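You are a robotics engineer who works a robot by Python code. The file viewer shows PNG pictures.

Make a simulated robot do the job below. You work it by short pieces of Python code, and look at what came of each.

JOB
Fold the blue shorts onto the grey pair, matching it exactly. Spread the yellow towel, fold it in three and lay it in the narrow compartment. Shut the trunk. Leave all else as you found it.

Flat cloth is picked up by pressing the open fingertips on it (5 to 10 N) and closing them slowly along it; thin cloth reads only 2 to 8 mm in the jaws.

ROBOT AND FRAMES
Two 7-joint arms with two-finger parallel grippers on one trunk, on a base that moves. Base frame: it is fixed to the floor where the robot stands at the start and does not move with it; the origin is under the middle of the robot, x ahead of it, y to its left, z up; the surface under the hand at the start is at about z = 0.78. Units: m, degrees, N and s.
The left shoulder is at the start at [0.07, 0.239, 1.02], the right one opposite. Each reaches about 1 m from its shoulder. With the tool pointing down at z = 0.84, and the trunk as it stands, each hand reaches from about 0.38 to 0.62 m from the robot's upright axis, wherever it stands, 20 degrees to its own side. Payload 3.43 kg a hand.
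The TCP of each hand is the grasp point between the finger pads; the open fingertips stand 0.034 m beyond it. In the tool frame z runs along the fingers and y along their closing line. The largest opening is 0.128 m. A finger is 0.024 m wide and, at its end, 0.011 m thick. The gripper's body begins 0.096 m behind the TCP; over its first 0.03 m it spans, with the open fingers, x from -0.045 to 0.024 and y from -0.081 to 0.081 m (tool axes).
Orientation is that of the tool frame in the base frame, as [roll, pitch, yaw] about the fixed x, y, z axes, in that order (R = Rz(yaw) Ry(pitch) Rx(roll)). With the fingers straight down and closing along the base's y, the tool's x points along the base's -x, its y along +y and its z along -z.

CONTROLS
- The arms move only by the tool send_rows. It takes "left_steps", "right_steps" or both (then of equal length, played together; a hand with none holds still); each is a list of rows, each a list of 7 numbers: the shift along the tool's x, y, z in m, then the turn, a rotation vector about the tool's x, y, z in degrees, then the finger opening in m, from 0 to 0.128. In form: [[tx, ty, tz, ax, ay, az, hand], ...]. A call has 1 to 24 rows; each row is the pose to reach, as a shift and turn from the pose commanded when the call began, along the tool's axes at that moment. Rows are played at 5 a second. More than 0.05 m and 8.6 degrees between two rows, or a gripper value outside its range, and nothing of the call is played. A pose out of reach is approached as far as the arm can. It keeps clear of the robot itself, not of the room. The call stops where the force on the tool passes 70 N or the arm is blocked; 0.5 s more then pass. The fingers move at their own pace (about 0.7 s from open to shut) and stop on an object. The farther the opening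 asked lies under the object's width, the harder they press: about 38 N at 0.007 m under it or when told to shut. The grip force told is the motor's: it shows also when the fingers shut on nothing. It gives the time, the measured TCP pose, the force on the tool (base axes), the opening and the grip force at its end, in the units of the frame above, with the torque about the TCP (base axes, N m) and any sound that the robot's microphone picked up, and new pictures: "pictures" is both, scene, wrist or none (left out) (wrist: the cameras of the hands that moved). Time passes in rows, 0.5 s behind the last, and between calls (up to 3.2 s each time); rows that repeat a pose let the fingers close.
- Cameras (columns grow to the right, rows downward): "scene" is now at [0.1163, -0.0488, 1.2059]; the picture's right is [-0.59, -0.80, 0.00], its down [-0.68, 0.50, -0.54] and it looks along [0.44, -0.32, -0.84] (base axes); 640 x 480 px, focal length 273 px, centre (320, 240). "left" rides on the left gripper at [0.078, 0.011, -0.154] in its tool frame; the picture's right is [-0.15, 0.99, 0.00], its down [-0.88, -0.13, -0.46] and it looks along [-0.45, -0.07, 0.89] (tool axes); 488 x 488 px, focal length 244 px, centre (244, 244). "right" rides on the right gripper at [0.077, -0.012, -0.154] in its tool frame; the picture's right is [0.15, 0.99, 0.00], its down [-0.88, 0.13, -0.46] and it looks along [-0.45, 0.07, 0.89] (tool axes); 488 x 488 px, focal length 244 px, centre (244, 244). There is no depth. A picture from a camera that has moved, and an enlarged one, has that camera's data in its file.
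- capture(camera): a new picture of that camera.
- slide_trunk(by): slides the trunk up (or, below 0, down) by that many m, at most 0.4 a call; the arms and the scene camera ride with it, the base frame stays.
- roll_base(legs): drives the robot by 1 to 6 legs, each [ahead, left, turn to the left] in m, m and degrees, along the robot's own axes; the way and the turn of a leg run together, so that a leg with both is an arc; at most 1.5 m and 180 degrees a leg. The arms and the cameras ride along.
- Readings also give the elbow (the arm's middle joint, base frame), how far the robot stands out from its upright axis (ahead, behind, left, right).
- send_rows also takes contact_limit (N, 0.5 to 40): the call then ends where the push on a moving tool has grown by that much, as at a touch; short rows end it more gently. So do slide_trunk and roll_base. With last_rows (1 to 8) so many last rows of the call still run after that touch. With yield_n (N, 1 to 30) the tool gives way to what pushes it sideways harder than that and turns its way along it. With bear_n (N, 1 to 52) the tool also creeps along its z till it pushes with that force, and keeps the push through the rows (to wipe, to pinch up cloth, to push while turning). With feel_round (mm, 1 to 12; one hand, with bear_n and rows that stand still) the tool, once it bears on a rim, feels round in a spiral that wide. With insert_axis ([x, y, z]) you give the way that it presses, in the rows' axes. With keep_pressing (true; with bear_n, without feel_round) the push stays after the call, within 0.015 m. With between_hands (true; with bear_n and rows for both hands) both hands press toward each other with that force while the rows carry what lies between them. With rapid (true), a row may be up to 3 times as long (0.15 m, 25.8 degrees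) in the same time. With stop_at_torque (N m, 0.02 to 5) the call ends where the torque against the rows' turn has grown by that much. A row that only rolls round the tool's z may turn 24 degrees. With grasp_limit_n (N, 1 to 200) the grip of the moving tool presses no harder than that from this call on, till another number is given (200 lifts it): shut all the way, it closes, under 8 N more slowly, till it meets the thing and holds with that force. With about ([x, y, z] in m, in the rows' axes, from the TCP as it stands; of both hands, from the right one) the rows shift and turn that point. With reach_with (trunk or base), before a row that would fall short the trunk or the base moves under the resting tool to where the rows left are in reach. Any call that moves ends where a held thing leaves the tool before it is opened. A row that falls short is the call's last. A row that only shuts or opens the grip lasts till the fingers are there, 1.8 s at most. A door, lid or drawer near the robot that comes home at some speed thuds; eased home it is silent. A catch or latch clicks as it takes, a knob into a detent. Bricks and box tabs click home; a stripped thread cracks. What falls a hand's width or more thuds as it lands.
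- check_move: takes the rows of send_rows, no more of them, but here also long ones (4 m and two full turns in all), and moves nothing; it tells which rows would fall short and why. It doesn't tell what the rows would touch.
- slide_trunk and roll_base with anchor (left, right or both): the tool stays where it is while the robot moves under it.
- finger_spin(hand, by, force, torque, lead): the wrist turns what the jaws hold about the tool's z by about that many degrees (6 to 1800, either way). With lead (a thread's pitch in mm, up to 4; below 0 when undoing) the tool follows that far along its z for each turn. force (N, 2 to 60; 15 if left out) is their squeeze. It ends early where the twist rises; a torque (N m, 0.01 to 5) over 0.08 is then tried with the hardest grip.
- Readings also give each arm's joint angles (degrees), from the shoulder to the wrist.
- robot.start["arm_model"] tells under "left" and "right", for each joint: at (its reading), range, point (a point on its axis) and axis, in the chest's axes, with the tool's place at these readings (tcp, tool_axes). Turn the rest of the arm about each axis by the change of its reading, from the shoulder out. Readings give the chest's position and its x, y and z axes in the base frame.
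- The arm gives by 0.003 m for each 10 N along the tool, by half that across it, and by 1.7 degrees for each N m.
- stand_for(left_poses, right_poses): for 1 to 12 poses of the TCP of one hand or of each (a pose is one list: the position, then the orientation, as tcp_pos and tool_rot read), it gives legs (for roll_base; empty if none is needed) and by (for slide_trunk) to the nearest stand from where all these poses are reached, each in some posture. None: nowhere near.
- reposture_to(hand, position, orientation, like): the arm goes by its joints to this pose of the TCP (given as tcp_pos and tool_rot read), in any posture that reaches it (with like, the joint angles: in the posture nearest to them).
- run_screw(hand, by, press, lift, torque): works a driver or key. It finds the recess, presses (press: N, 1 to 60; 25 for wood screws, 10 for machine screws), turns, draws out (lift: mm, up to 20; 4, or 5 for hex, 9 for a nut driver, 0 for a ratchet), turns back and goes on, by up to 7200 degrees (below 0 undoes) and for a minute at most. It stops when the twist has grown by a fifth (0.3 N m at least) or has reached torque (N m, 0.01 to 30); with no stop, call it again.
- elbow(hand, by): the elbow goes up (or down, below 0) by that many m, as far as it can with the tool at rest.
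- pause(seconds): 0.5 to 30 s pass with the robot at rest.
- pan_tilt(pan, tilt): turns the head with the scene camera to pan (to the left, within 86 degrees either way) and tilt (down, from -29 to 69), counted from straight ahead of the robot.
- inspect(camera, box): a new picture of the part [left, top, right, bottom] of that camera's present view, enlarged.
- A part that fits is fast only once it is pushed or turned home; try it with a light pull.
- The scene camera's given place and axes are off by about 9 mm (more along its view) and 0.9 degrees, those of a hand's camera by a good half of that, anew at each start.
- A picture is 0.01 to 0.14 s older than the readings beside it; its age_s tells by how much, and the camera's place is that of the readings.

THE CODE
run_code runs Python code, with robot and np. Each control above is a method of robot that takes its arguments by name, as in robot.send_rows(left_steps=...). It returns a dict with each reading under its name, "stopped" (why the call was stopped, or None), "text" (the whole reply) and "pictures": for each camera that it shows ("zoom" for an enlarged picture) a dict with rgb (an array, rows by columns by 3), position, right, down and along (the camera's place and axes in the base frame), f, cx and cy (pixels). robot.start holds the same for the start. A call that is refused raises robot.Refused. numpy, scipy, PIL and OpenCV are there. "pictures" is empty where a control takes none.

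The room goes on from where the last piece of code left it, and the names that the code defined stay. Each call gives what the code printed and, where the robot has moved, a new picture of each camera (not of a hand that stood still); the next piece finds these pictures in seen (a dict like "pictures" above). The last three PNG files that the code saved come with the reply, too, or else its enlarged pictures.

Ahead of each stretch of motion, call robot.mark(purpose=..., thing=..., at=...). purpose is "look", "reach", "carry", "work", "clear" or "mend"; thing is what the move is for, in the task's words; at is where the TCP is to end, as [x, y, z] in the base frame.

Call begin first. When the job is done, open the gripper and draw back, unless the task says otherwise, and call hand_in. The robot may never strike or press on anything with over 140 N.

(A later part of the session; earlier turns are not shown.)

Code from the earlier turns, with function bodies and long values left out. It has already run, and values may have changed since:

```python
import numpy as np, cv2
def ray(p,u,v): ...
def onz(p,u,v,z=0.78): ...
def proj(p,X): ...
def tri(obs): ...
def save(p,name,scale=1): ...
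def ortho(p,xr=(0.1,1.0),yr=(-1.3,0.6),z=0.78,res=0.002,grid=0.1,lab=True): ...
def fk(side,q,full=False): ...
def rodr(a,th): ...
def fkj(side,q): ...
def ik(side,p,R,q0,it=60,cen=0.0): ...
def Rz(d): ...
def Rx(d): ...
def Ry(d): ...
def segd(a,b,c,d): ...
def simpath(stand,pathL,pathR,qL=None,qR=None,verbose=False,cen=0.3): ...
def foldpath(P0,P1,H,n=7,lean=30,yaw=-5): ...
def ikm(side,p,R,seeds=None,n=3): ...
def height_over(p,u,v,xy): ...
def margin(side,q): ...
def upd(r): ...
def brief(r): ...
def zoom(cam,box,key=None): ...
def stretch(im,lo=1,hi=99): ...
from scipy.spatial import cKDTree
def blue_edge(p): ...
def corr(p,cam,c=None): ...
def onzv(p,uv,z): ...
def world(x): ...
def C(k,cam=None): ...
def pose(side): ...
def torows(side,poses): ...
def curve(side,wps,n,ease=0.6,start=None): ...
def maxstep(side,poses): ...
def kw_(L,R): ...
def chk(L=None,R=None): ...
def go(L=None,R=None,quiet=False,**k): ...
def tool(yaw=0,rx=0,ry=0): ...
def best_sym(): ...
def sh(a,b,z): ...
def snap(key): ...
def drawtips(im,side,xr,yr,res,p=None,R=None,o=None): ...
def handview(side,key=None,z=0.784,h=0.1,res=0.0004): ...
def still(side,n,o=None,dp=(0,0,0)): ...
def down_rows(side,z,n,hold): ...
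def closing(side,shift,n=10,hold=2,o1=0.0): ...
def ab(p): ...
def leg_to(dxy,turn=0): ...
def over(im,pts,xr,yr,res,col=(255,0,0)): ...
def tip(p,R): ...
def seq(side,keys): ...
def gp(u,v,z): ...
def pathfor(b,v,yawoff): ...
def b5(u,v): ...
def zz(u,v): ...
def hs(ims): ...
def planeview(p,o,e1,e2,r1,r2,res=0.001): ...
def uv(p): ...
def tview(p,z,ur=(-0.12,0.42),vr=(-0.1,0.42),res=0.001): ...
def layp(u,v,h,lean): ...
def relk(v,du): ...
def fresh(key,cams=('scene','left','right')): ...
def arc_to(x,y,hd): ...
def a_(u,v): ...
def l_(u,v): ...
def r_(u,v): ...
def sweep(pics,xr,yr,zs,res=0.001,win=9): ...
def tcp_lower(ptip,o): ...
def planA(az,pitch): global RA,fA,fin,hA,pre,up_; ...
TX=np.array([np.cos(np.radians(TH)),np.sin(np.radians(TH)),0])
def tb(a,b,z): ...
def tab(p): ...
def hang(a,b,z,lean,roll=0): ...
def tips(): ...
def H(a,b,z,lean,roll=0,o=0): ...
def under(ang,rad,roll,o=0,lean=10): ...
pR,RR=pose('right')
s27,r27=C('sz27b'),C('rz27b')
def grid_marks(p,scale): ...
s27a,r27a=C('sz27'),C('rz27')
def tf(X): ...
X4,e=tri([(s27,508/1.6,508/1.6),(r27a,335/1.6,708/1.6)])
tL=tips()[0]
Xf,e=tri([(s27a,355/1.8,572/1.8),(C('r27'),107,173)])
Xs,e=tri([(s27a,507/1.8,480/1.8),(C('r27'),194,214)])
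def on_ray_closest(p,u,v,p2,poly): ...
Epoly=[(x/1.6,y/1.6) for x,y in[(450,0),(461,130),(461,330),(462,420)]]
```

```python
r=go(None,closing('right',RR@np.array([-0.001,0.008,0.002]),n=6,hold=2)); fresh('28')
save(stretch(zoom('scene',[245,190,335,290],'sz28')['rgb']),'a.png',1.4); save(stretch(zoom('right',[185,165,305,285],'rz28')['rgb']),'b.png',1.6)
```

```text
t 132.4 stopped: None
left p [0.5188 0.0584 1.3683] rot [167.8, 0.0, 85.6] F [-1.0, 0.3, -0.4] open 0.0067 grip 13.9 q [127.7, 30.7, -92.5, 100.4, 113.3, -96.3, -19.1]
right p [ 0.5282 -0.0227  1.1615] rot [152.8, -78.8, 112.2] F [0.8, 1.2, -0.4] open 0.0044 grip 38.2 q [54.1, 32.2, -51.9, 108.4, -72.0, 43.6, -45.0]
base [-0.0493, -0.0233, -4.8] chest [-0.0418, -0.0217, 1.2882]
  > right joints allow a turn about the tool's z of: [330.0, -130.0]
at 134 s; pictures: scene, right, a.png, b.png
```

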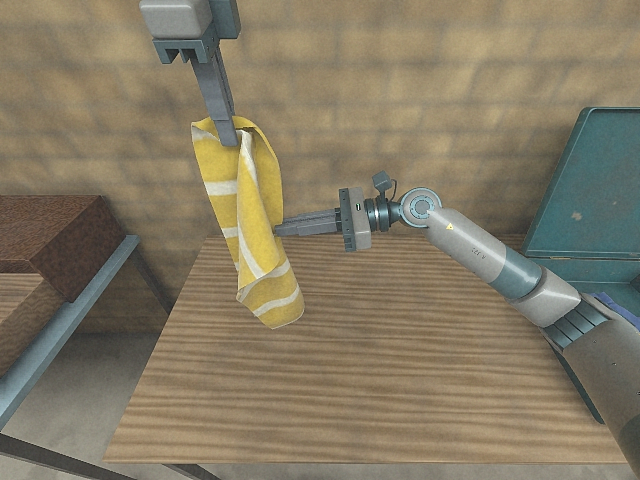

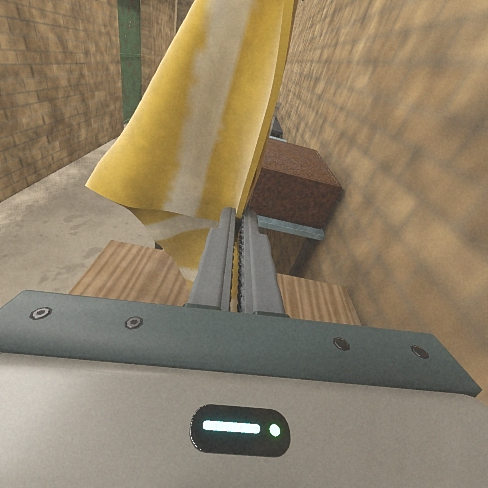

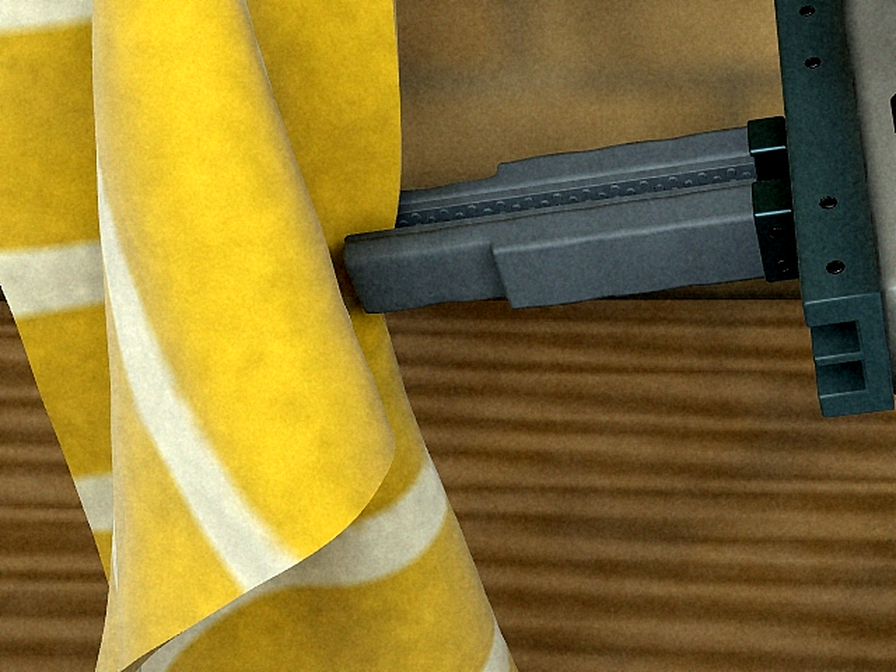

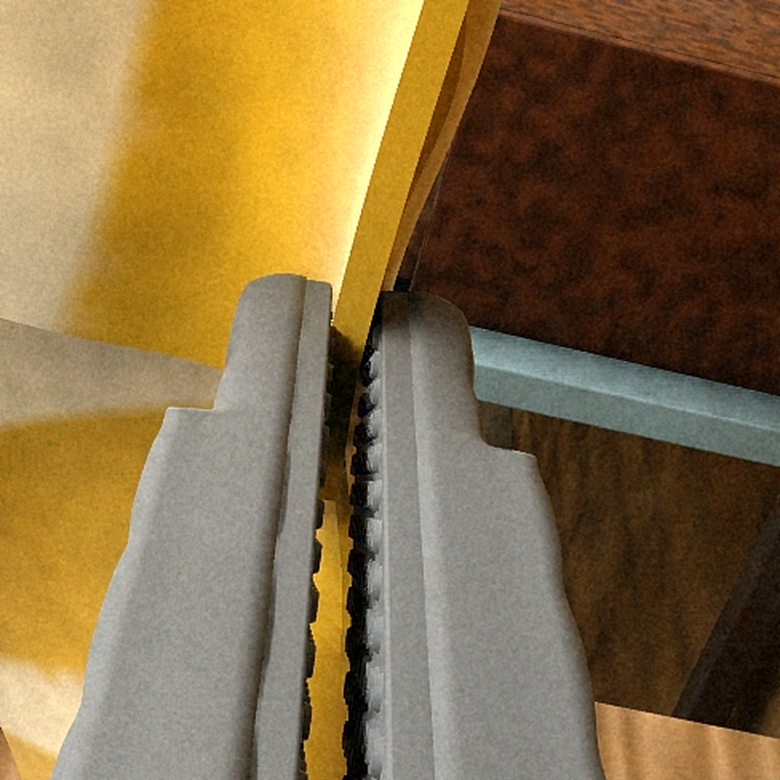

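```python
robot.mark(purpose='work',thing='yellow towel',at=list(H(0.52,-0.10,1.36,10,10)[0]))
L=curve('left',[H(0.52,0.10,1.32,12,-15)],16,ease=0.7)
R=curve('right',[under(50,0.192,60),under(22,0.198,35),H(0.52,-0.10,1.355,10,12)],16,ease=0.7)
print(np.round([np.linalg.norm(l[0]+0.034*l[1][:,2]-r_[0]-0.034*r_[1][:,2]) for l,r_ in zip(L,R)],3))
t=robot.check_move(**kw_(L,R))['text']; print(t,maxstep('right',R))
if 'every row' in t:
    r=go(L,R); fresh('29')
    save(zoom('scene',[170,70,470,390],'sz29'),'a.png',1.8)
```

```text
[0.185 0.185 0.186 0.186 0.187 0.188 0.19  0.193 0.195 0.194 0.192 0.193
 0.195 0.198 0.201 0.203]
every row is in reach (np.float64(0.024599657613007468), np.float64(5.97005200044499))
t 137.6 stopped: None
left p [0.521  0.0683 1.3526] rot [167.6, 14.7, 82.2] F [-1.8, -3.0, 1.6] open 0.0067 grip 14.2 q [122.7, 39.7, -88.4, 104.6, 114.9, -86.1, -22.7]
right p [ 0.5039 -0.1449  1.3874] rot [169.9, -11.6, 87.6] F [0.7, 1.3, -1.5] open 0.0044 grip 37.8 q [114.4, 27.8, -71.5, 96.2, -70.2, 101.6, -15.5]
base [-0.0493, -0.0233, -4.8] chest [-0.0415, -0.0212, 1.2874]
  > left joints allow a turn about the tool's z of: [150.0, -220.0]
  > right joints allow a turn about the tool's z of: [230.0, -160.0]
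at 138 s; pictures: scene, right, left, a.png
```

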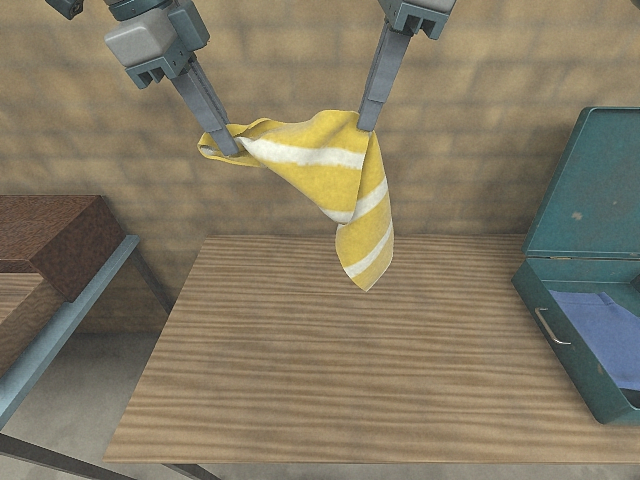

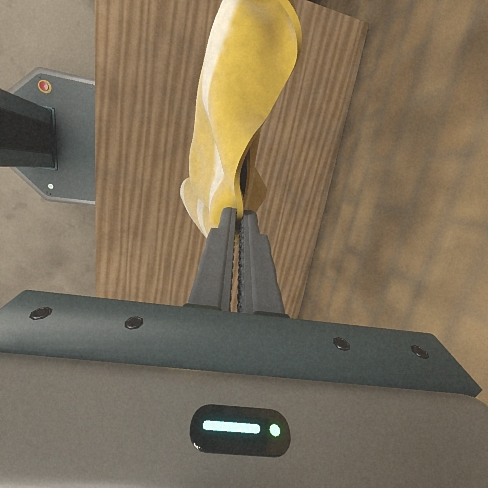

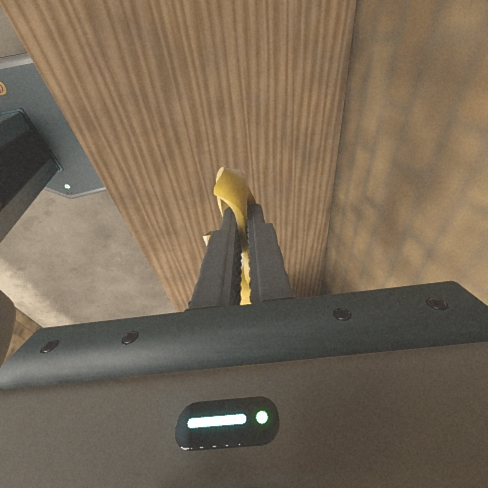

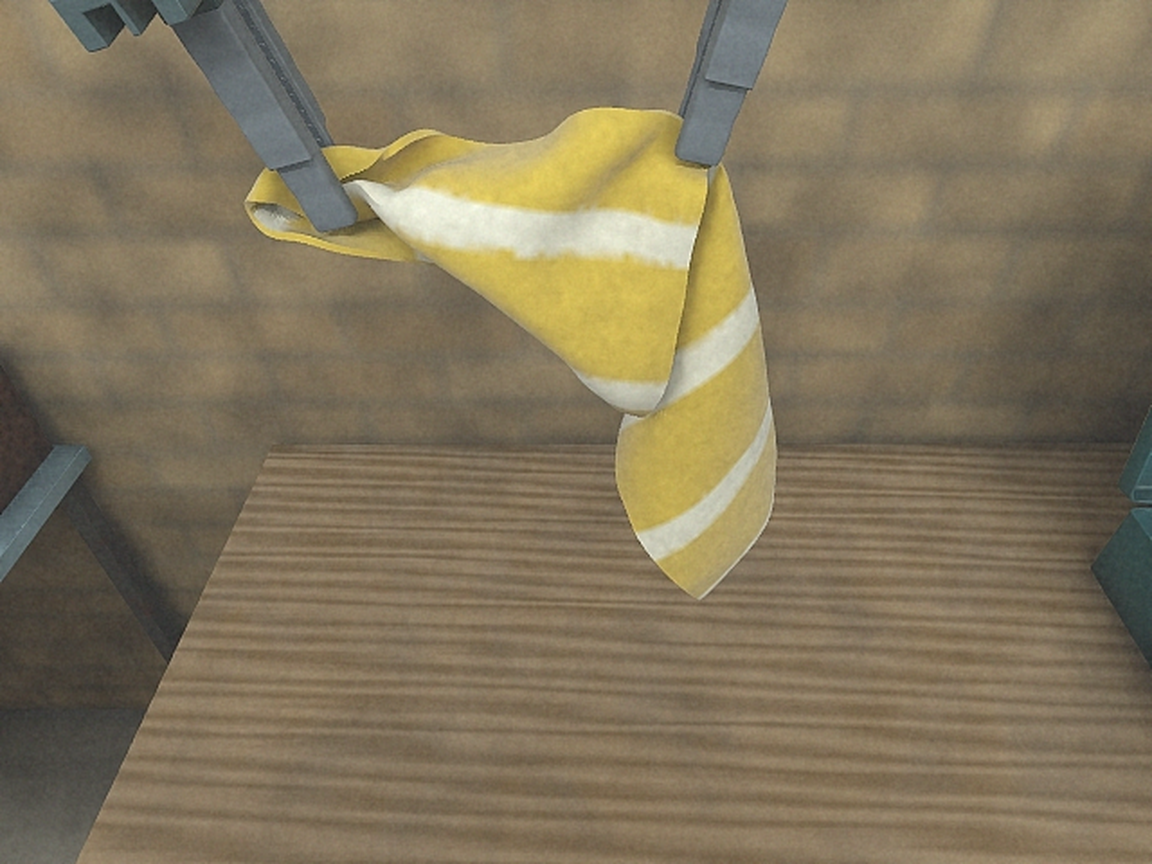

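```python
cL=np.array([0.52,0.10,1.385])
robot.mark(purpose='mend',thing='yellow towel',at=list(H(0.52,-0.08,0.98,0,80)[0]))
L=curve('left',[H(*cL,12,0)],12,ease=0.7); L+= [L[-1]]*10
R=curve('right',[under(35,0.19,45),under(62,0.185,70)],10,ease=0.6)
R2=curve('right',[under(62,0.185,70,o=0.05),under(55,0.24,75,o=0.05),H(0.52,-0.07,0.98,0,80,0.05)],12,ease=0.4,start=R[-1])
R=R+[R[-1][:2]+(0.025,),R[-1][:2]+(0.05,)]+[x[:2]+(0.05,) for x in R2]; L+=[L[-1]]*2
t=robot.check_move(**kw_(L,R))['text']; print(t,maxstep('right',R),len(L),len(R))
if 'every row' in t:
    r=go(L,R)
```

```text
every row is in reach (np.float64(0.02779750761954918), np.float64(7.725899384451623)) 24 24
t 144.6 stopped: None
left p [0.5184 0.0606 1.4178] rot [167.9, -0.1, 85.4] F [-1.5, 0.0, 0.4] open 0.0067 grip 14.2 q [131.2, 29.0, -91.5, 93.7, 116.2, -100.7, -23.0]
right p [ 0.5111 -0.1441  0.9862] rot [178.6, -80.2, 86.8] F [-0.5, 1.6, 0.2] open 0.0503 grip 0.1 q [36.1, 41.2, -48.3, 96.9, -52.9, 52.1, -77.7]
base [-0.0493, -0.0233, -4.8] chest [-0.0422, -0.022, 1.2866]
  > left joints allow a turn about the tool's z of: [150.0, -220.0]
  > right joints allow a turn about the tool's z of: [330.0, -100.0]
at 145 s; pictures: scene, right, left
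```

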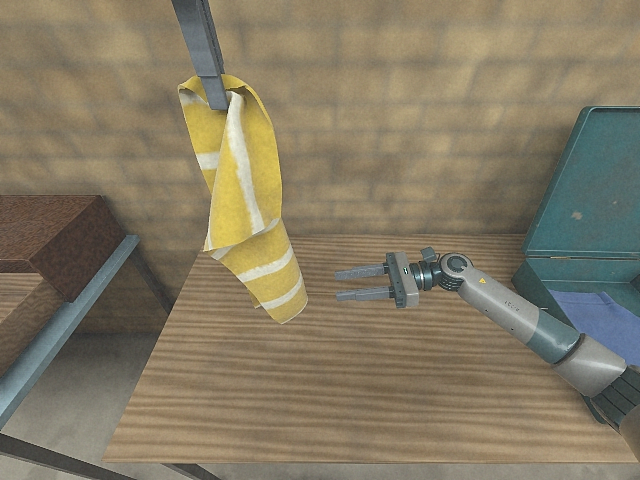

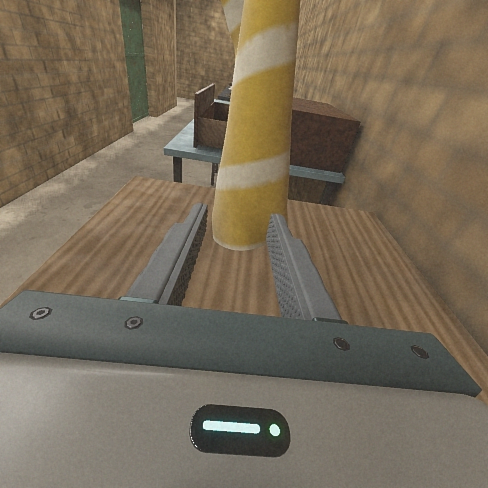

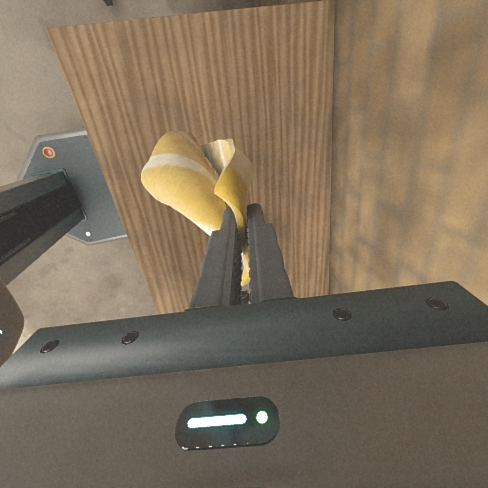

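```python
fresh('30')
save(stretch(zoom('scene',[230,245,340,335],'sz30')['rgb']),'a.png',1.6); save(stretch(zoom('right',[190,140,320,270],'rz30')['rgb']),'b.png',1.6)
save(stretch(zoom('left',[135,110,275,250],'lz30')['rgb']),'c.png',1.6)
```

```text
at 150 s; pictures: a.png, b.png, c.png
```

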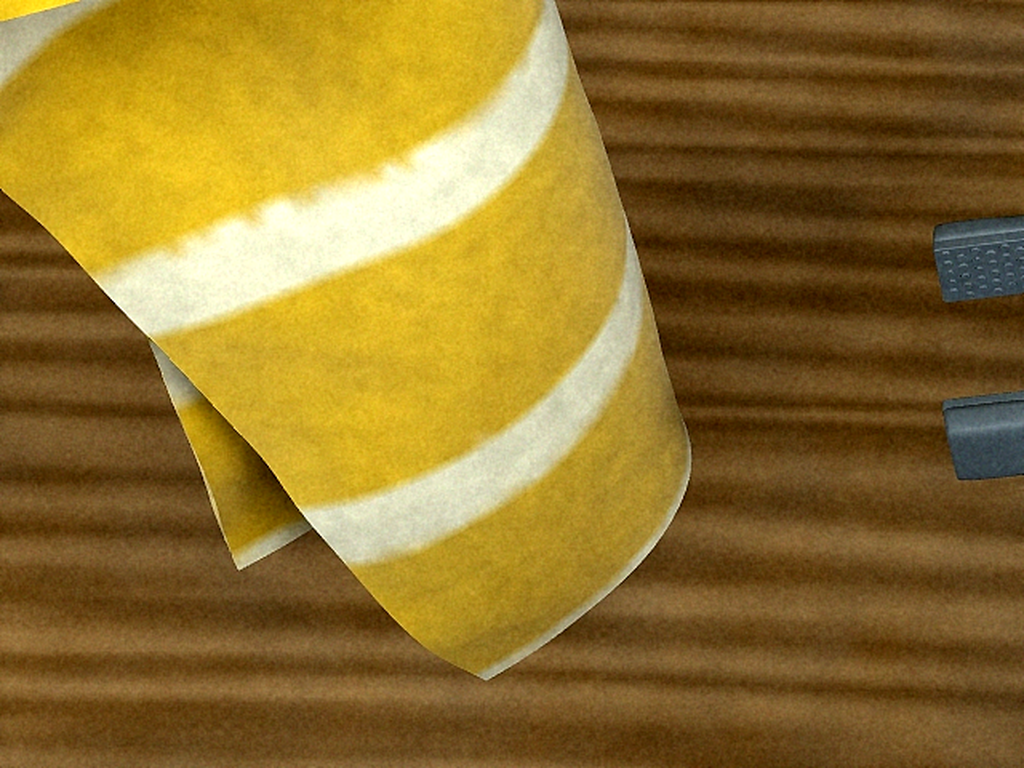

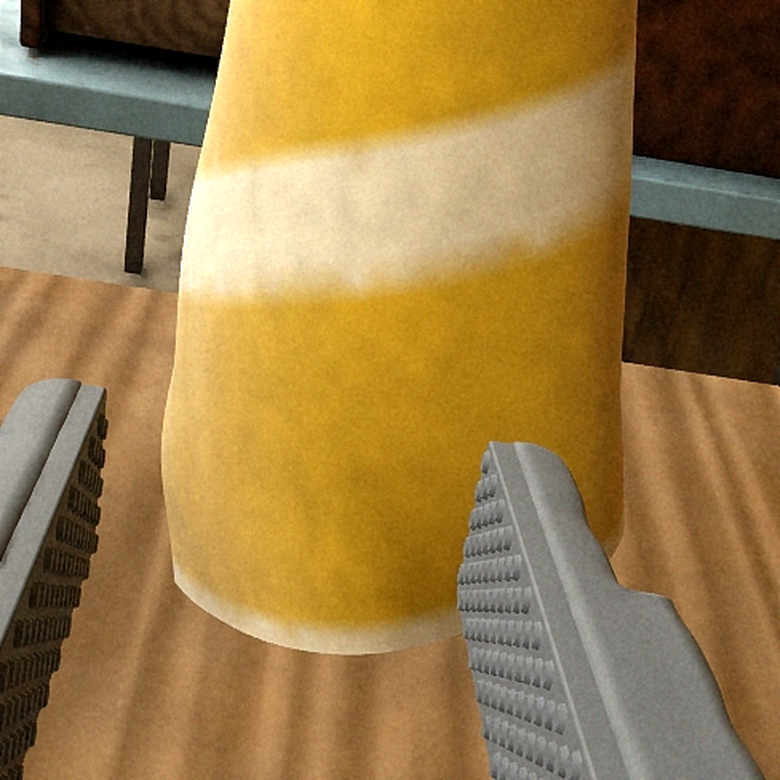

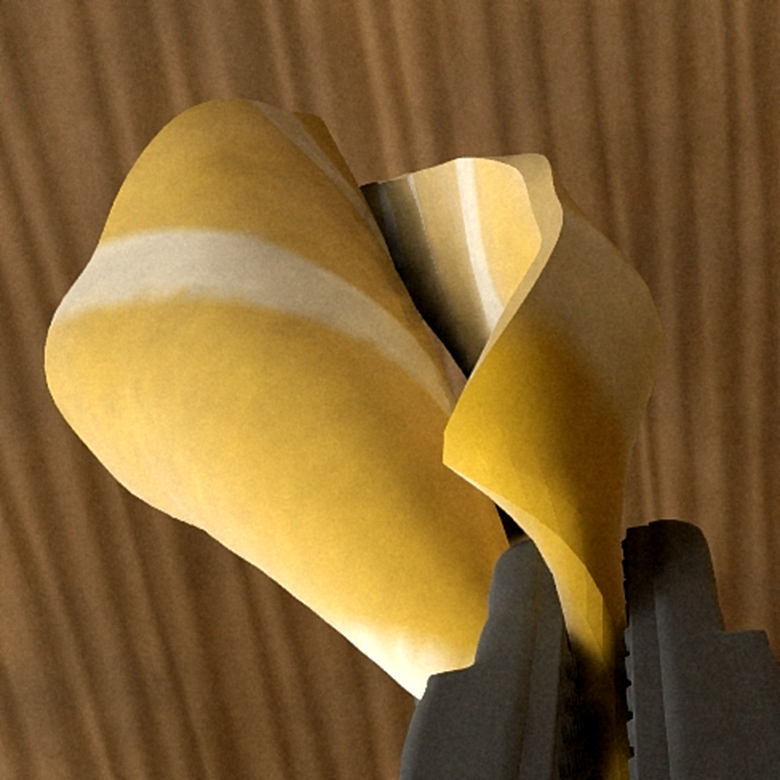

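```python
s30,r30,l30=C('sz30'),C('rz30'),C('lz30')
D,e=tri([(s30,487/1.6,680/1.6),(r30,175/1.6,580/1.6)]); print('D',D,e)
def curve_match(p,pts,p2,poly,sc=1.6,rng_=(0.15,0.9)):
    poly=np.array(poly,float)/sc; dense=np.vstack([np.linspace(a,b,50) for a,b in zip(poly,poly[1:])]); tree=cKDTree(dense); out=[]
    for u,v in pts:
        o=np.array(p['position']); d=ray(p,u/sc,v/sc); ts=np.arange(*rng_,0.0005); X=o+ts[:,None]*d; dd,_=tree.query(proj(p2,X)); k=dd.argmin(); out.append(X[k]); print((u,v),X[k],round(dd[k],1))
    return out
bot=[(175,580),(230,622),(290,646),(360,655),(420,648),(460,636),(610,555)]
print('bottom edge'); curve_match(s30,[(530,655),(570,627),(610,595),(650,552),(685,495)],r30,bot);
print('stripe lower boundary'); curve_match(s30,[(355,565),(430,548),(520,490),(590,425)],r30,[(182,290),(230,300),(330,297),(420,282),(520,255),(620,205)]);
Cc,e=tri([(s30,239/1.6,569/1.6),(l30,362/1.6,186/1.6)]); print('C?',Cc,e)
print('Dleft',proj(l30,D)*1.6)
```

```text
D [0.5028 0.0312 0.8555] [array([ -4.2, -11. ]), array([-11.1,   7.3])]
bottom edge
(530, 655) [0.4991 0.0152 0.8636] 24.3
(570, 627) [0.5004 0.0021 0.8752] 18.8
(610, 595) [ 0.5027 -0.0108  0.8872] 9.9
(650, 552) [ 0.5127 -0.0235  0.8932] 0.3
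(685, 495) [ 0.5329 -0.035   0.8923] 0.1
stripe lower boundary
(355, 565) [0.4956 0.06   0.9235] 20.8
(430, 548) [0.4937 0.0376 0.932 ] 27.8
(520, 490) [0.4987 0.0106 0.9495] 9.5
(590, 425) [ 0.5112 -0.01    0.9602] 0.6
C? [0.5237 0.1    0.8856] [array([ 3.8, -1.9]), array([-1.8, -2.2])]
Dleft [358.5697 334.0066]
at 150 s; pictures: none, as the robot has not moved
```

```python
RD=Rx(85)@tool(-90)
robot.mark(purpose='reach',thing='yellow towel',at=[0.507,0.01,0.868])
R=curve('right',[(tip([0.507,-0.055,0.868],RD),RD,0.05)],8,ease=0.7)
t=robot.check_move(**kw_(None,R))['text']; print(t)
if 'every row' in t:
    r=go(None,R); print(r['right_elbow'])
    ims=[]
    for i in range(2):
        ims.append(zoom('right',[170,110,330,270],'rz31')['rgb'])
    save(stretch(hs(ims)),'b.png',1.5); save(stretch(zoom('scene',[240,270,350,352],'sz31')['rgb']),'a.png',1.6)
```

```text
every row is in reach
t 152.2 stopped: None
left p [0.5182 0.0609 1.4178] rot [167.9, -0.1, 85.4] F [-1.2, -0.3, 0.3] open 0.0067 grip 13.9 q [131.2, 29.0, -91.5, 93.8, 116.2, -100.7, -23.0]
right p [ 0.5071 -0.089   0.8711] rot [-179.0, -85.2, 89.0] F [0.1, 2.1, 0.2] open 0.0503 grip 0.0 q [30.4, 28.0, -48.3, 77.6, -50.7, 61.2, -96.0]
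base [-0.0493, -0.0233, -4.9] chest [-0.0421, -0.0217, 1.2866]
  > right joints allow a turn about the tool's z of: [330.0, -80.0]
[0.203, -0.463, 0.962]
at 152 s; pictures: scene, right, b.png, a.png
```

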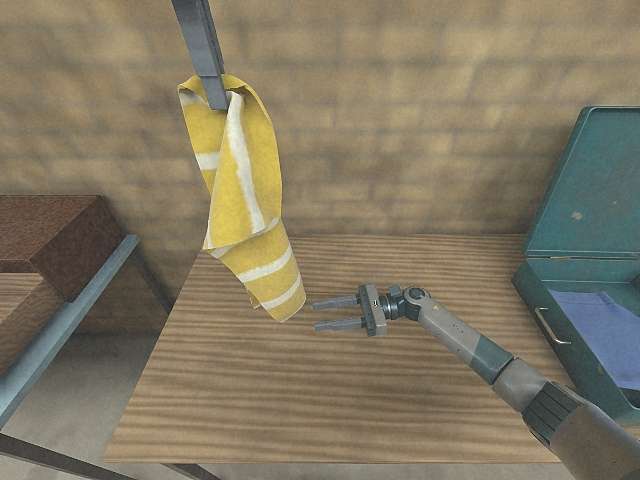

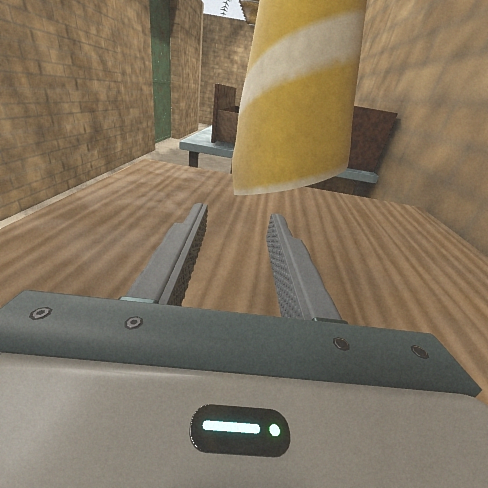

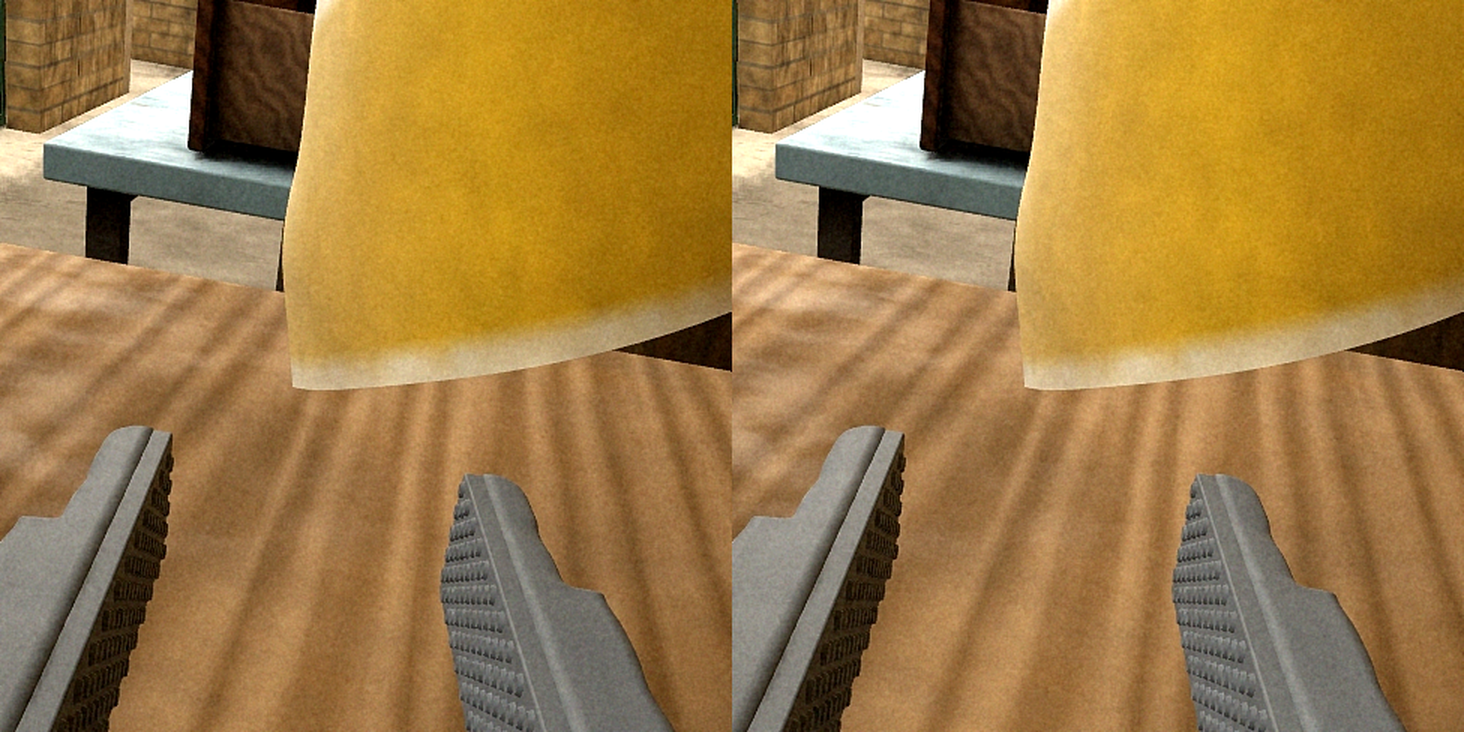

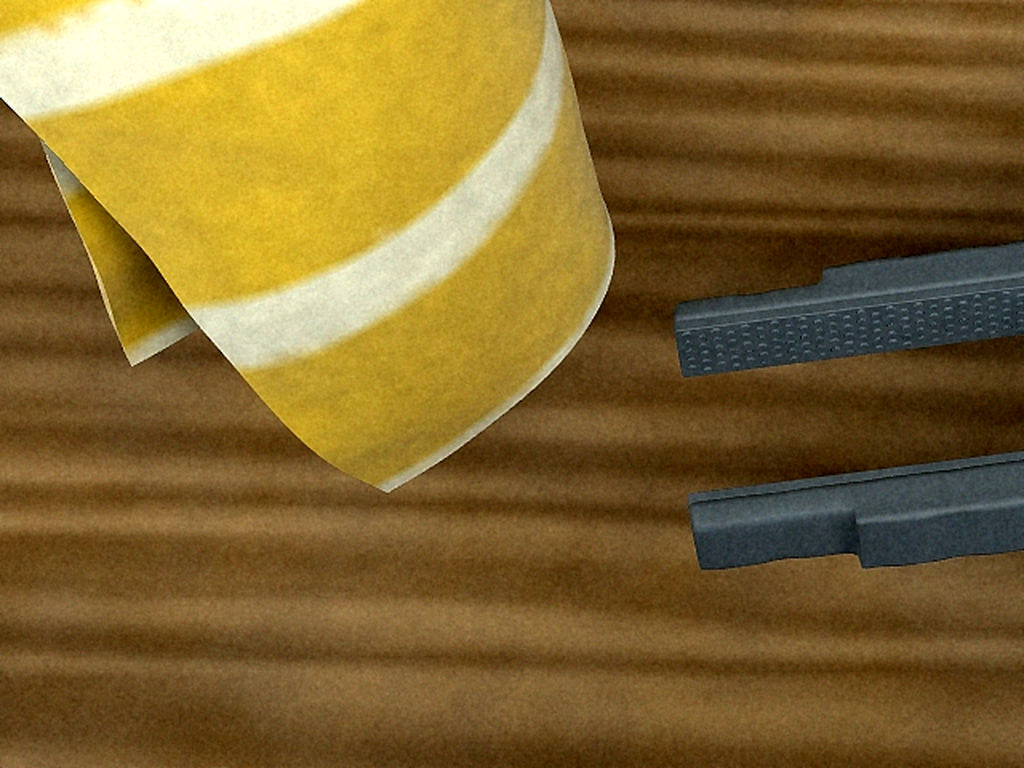

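```python
s31,r31=C('sz31'),C('rz31')
D,e=tri([(s31,388/1.6,491/1.6),(r31,293/1.5,387/1.5)]); print('D',D,e)
k=1.6/1.5
curve_match(s31,[(430,467),(470,438),(510,405),(550,368),(590,322),(612,275)],r31,[(u*k,v*k) for u,v in[(293,387),(340,390),(420,386),(500,376),(580,360),(660,337),(731,311)]]);
curve_match(s31,[(350,475),(310,448),(245,370)],r31,[(u*k,v*k) for u,v in[(293,387),(285,290),(284,220),(298,150),(315,40)]]);
print(tips()[1])
```

```text
D [0.5028 0.0304 0.8575] [array([-0.3, -1.6]), array([-1.6,  0.8])]
(430, 467) [0.5053 0.018  0.8628] 0.3
(470, 438) [0.5106 0.0063 0.8676] 0.0
(510, 405) [ 0.5168 -0.0054  0.8732] 0.7
(550, 368) [ 0.5242 -0.0173  0.8787] 0.7
(590, 322) [ 0.5336 -0.0294  0.886 ] 0.4
(612, 275) [ 0.5449 -0.0364  0.892 ] 0.7
(350, 475) [0.5001 0.0395 0.8702] 0.6
(310, 448) [0.4964 0.0479 0.8911] 0.4
(245, 370) [0.4981 0.0606 0.9274] 0.7
[ 0.5071 -0.0551  0.8683]
at 152 s; pictures: none, as the robot has not moved
```

```python
RD=Rz(12)@Rx(87)@tool(-90); fD=RD[:,2]
eD=np.array([0.5015,0.038,0.873])
R=curve('right',[(tip(eD-0.065*fD+[0,0,-0.017],RD),RD,0.042),(tip(eD-0.015*fD+[0,0,-0.012],RD),RD,0.04),(tip(eD,RD),RD,0.036)],10,ease=0.6)
R+=[R[-1][:2]+(o,) for o in(0.027,0.018,0.009,0,0,0)]
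t=robot.check_move(**kw_(None,R))['text']; print(t)
if 'every row' in t:
    r=go(None,R)
    save(stretch(zoom('right',[170,130,330,290],'rz32')['rgb']),'b.png',1.5); save(stretch(zoom('scene',[240,270,350,352],'sz32')['rgb']),'a.png',1.4)
```

```text
every row is in reach
t 156.3 stopped: None
left p [0.5182 0.0615 1.4177] rot [167.9, -0.1, 85.4] F [-1.0, -0.3, -0.3] open 0.0067 grip 14.4 q [131.2, 29.0, -91.5, 93.8, 116.2, -100.7, -23.0]
right p [0.5088 0.0053 0.8747] rot [-178.1, -86.6, 100.1] F [0.9, 2.4, -0.2] open 0.003 grip 38.1 q [37.2, 16.1, -53.2, 65.8, -52.2, 70.0, -97.7]
base [-0.0493, -0.0233, -4.8] chest [-0.0418, -0.0212, 1.2866]
  > right joints allow a turn about the tool's z of: [320.0, -80.0]
at 157 s; pictures: scene, right, b.png, a.png
```

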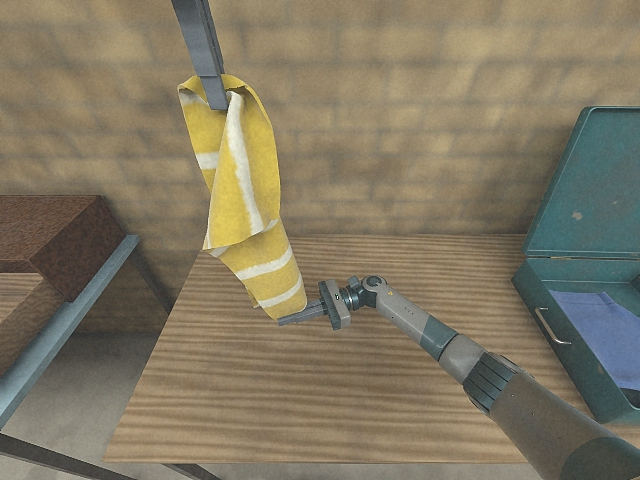

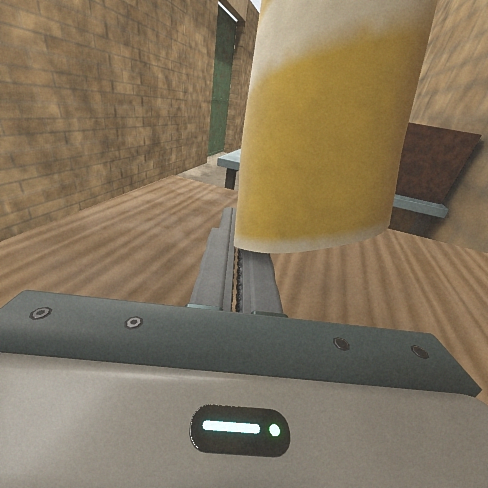

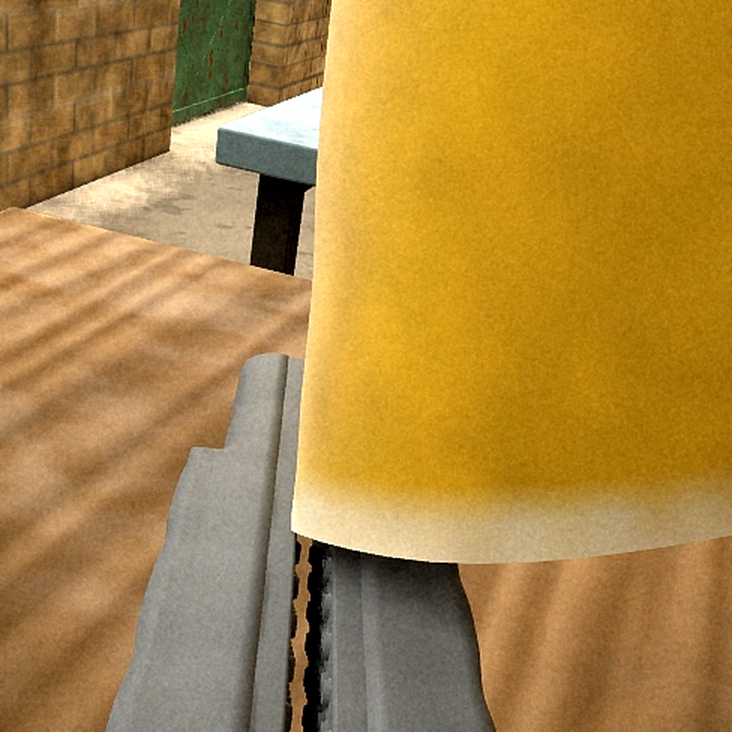

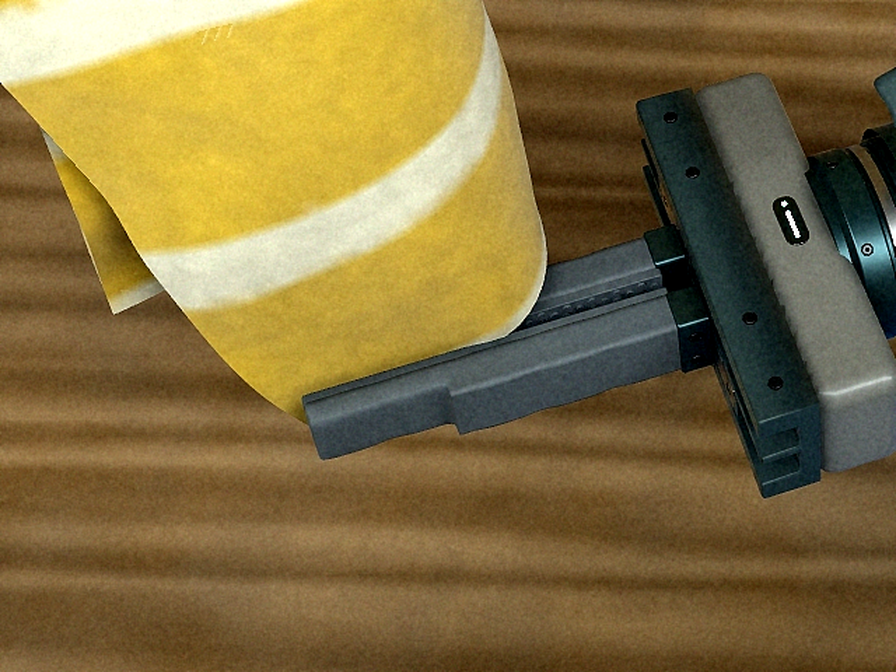

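```python
a,b=[tab(x) for x in tips()]; print(a,b,np.linalg.norm(a-b))
robot.mark(purpose='work',thing='yellow towel',at=list(H(0.66,-0.195,1.09,10,5)[0]))
Ls,Rs=[],[]
for f in(0.25,0.5,0.75,1.0):
    m=(a+b)/2*(1-f)+np.array([0.66,0.053,1.09])*f; ang=np.radians(87.5*(1-f)); d=np.array([0,np.cos(ang),np.sin(ang)])*(0.256-0.008*min(1,2*f))
    Ls.append(H(*(m+d),12,-30*f)); Rs.append(H(*(m-d),10*f,87-82*f))
L=curve('left',Ls,18,ease=0.7); R=curve('right',Rs,18,ease=0.7)
print(np.round([np.linalg.norm(l[0]+0.034*l[1][:,2]-r_[0]-0.034*r_[1][:,2]) for l,r_ in zip(L,R)],3))
t=robot.check_move(**kw_(L,R))['text']; print(t,maxstep('right',R))
if 'every row' in t:
    r=go(L,R); fresh('33')
    save(zoom('scene',[140,130,460,370],'sz33'),'a.png',1.8)
```

```text
[0.5189 0.102  1.3845] [0.4972 0.0777 0.8727] 0.5128064050266226
[0.512 0.51  0.508 0.505 0.502 0.5   0.498 0.495 0.493 0.493 0.495 0.495
 0.492 0.492 0.493 0.494 0.495 0.496]
every row is in reach (np.float64(0.03576193519528453), np.float64(6.837407085225578))
t 161.7 stopped: None
left p [0.6755 0.2655 1.1189] rot [166.3, 29.2, 79.1] F [-1.3, -0.5, 0.0] open 0.0067 grip 13.7 q [94.3, 56.9, -91.2, 83.1, 114.7, -69.6, -70.1]
right p [ 0.637  -0.2495  1.1215] rot [169.9, -4.8, 86.4] F [0.4, -0.7, -0.3] open 0.003 grip 38.0 q [88.6, 33.5, -77.1, 90.3, -96.9, 92.2, -34.8]
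base [-0.0493, -0.0233, -4.8] chest [-0.041, -0.0207, 1.2873]
  > left joints allow a turn about the tool's z of: [100.0, -260.0]
  > right joints allow a turn about the tool's z of: [210.0, -130.0]
at 162 s; pictures: scene, right, left, a.png
```

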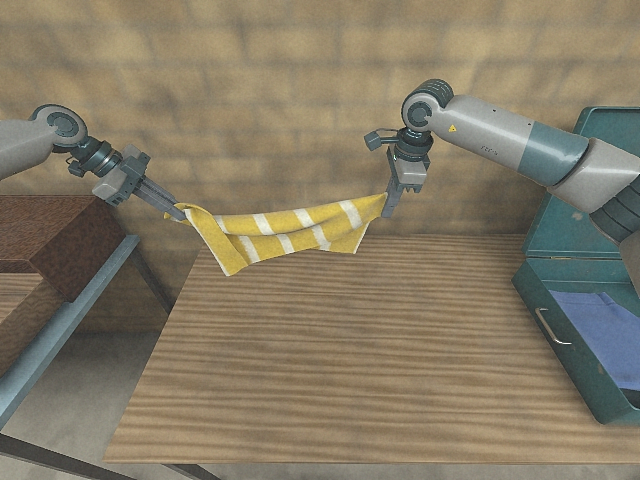

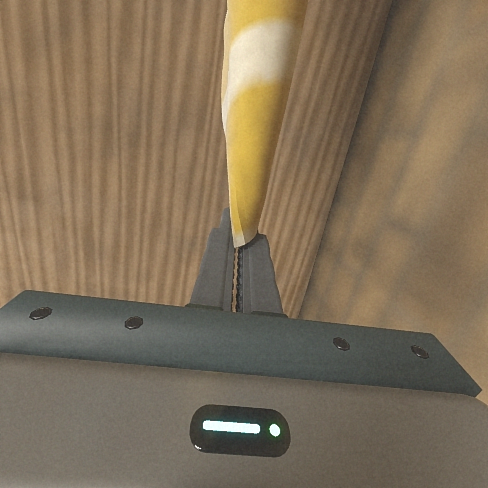

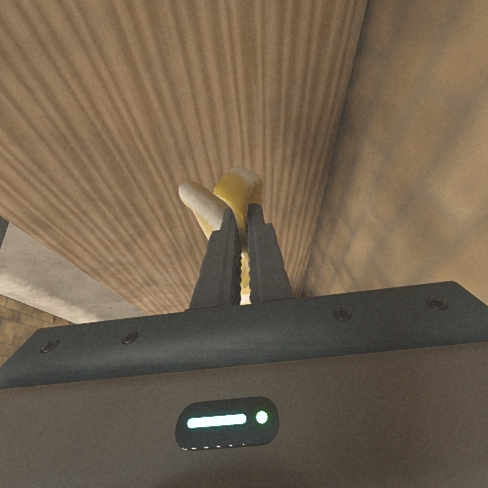

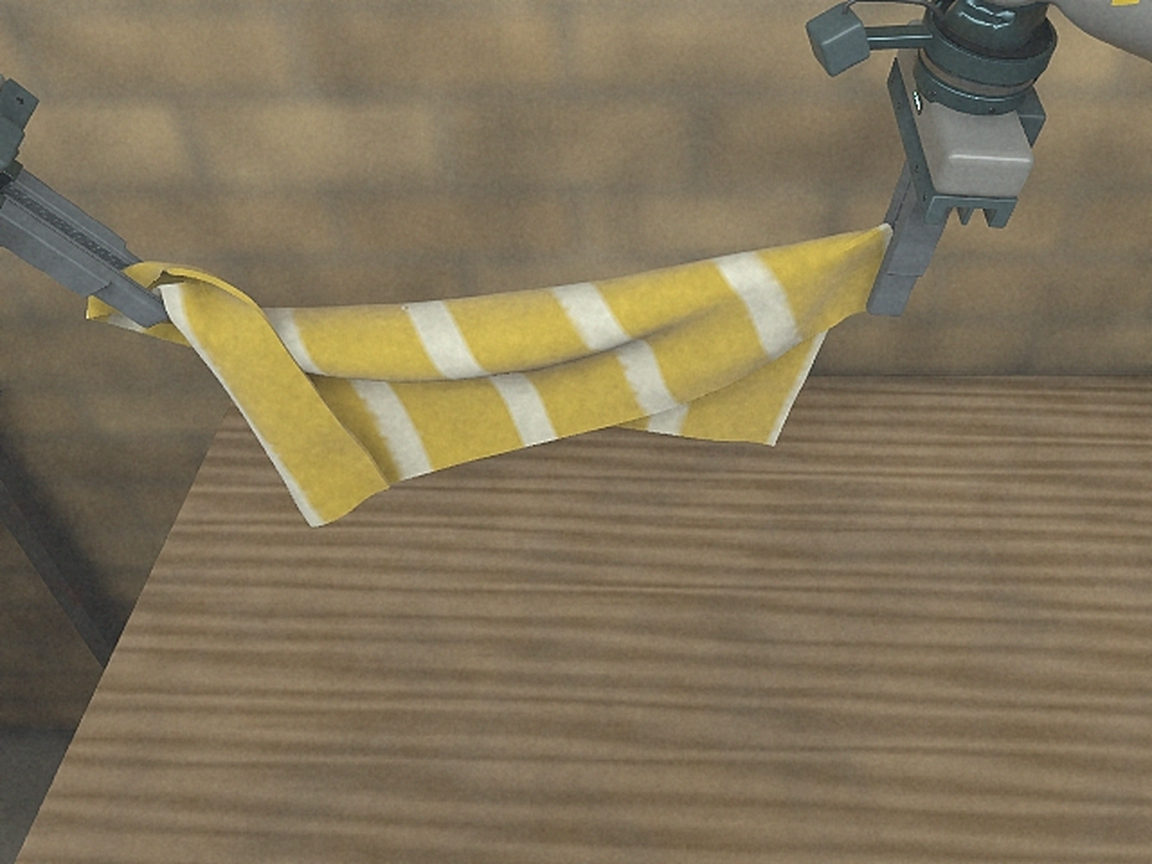

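```python
s33=C('sz33')
def ona(p,u,v,a):
    o=np.array(p['position']); d=ray(p,u,v); return tab(o+d*(a-o@TX)/(d@TX))
print('C',ona(s33,775/1.8,445/1.8,0.665),'Bfold',ona(s33,314/1.8,526/1.8,0.63))
zc=ona(s33,775/1.8,445/1.8,0.665)[2]; hC=1.09-zc; print(hC)
way=[(0.655,0.785+hC+0.015),(0.61,0.785+hC-0.03),(0.50,0.785+hC*0.42),(0.41,0.815),(0.395,0.80)]
L=curve('left',[H(a,0.301,z,12*(1-i/4),-30) for i,(a,z) in enumerate(way)],20,ease=0.6)
R=curve('right',[H(a,-0.195,z,10*(1-i/4),5) for i,(a,z) in enumerate(way)],20,ease=0.6)
t=robot.check_move(**kw_(L,R))['text']; print(t,maxstep('right',R))
if 'every row' in t:
    r=go(L,R); fresh('34')
    save(zoom('scene',[140,220,460,460],'sz34'),'a.png',1.8)
```

```text
C [ 0.665  -0.1331  0.9449] Bfold [0.63   0.2376 0.8917]
0.14510935164854433
every row is in reach (np.float64(0.03167583489089976), np.float64(1.3134376437114081))
t 166.8 stopped: None
left p [0.4181 0.2872 0.8304] rot [-180.0, 30.1, 85.2] F [-1.4, 0.0, 0.4] open 0.0067 grip 14.2 q [66.8, 72.8, -104.1, 110.3, 101.0, -41.9, -67.0]
right p [ 0.3777 -0.2277  0.8345] rot [-179.9, -5.3, 85.7] F [1.2, -1.1, 0.2] open 0.003 grip 38.6 q [59.3, 44.5, -89.8, 123.1, -119.2, 79.1, -10.5]
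base [-0.0493, -0.0233, -4.8] chest [-0.0429, -0.0205, 1.2878]
  > left joints allow a turn about the tool's z of: [100.0, -240.0]
  > right joints allow a turn about the tool's z of: [210.0, -180.0]
at 167 s; pictures: scene, right, left, a.png
```

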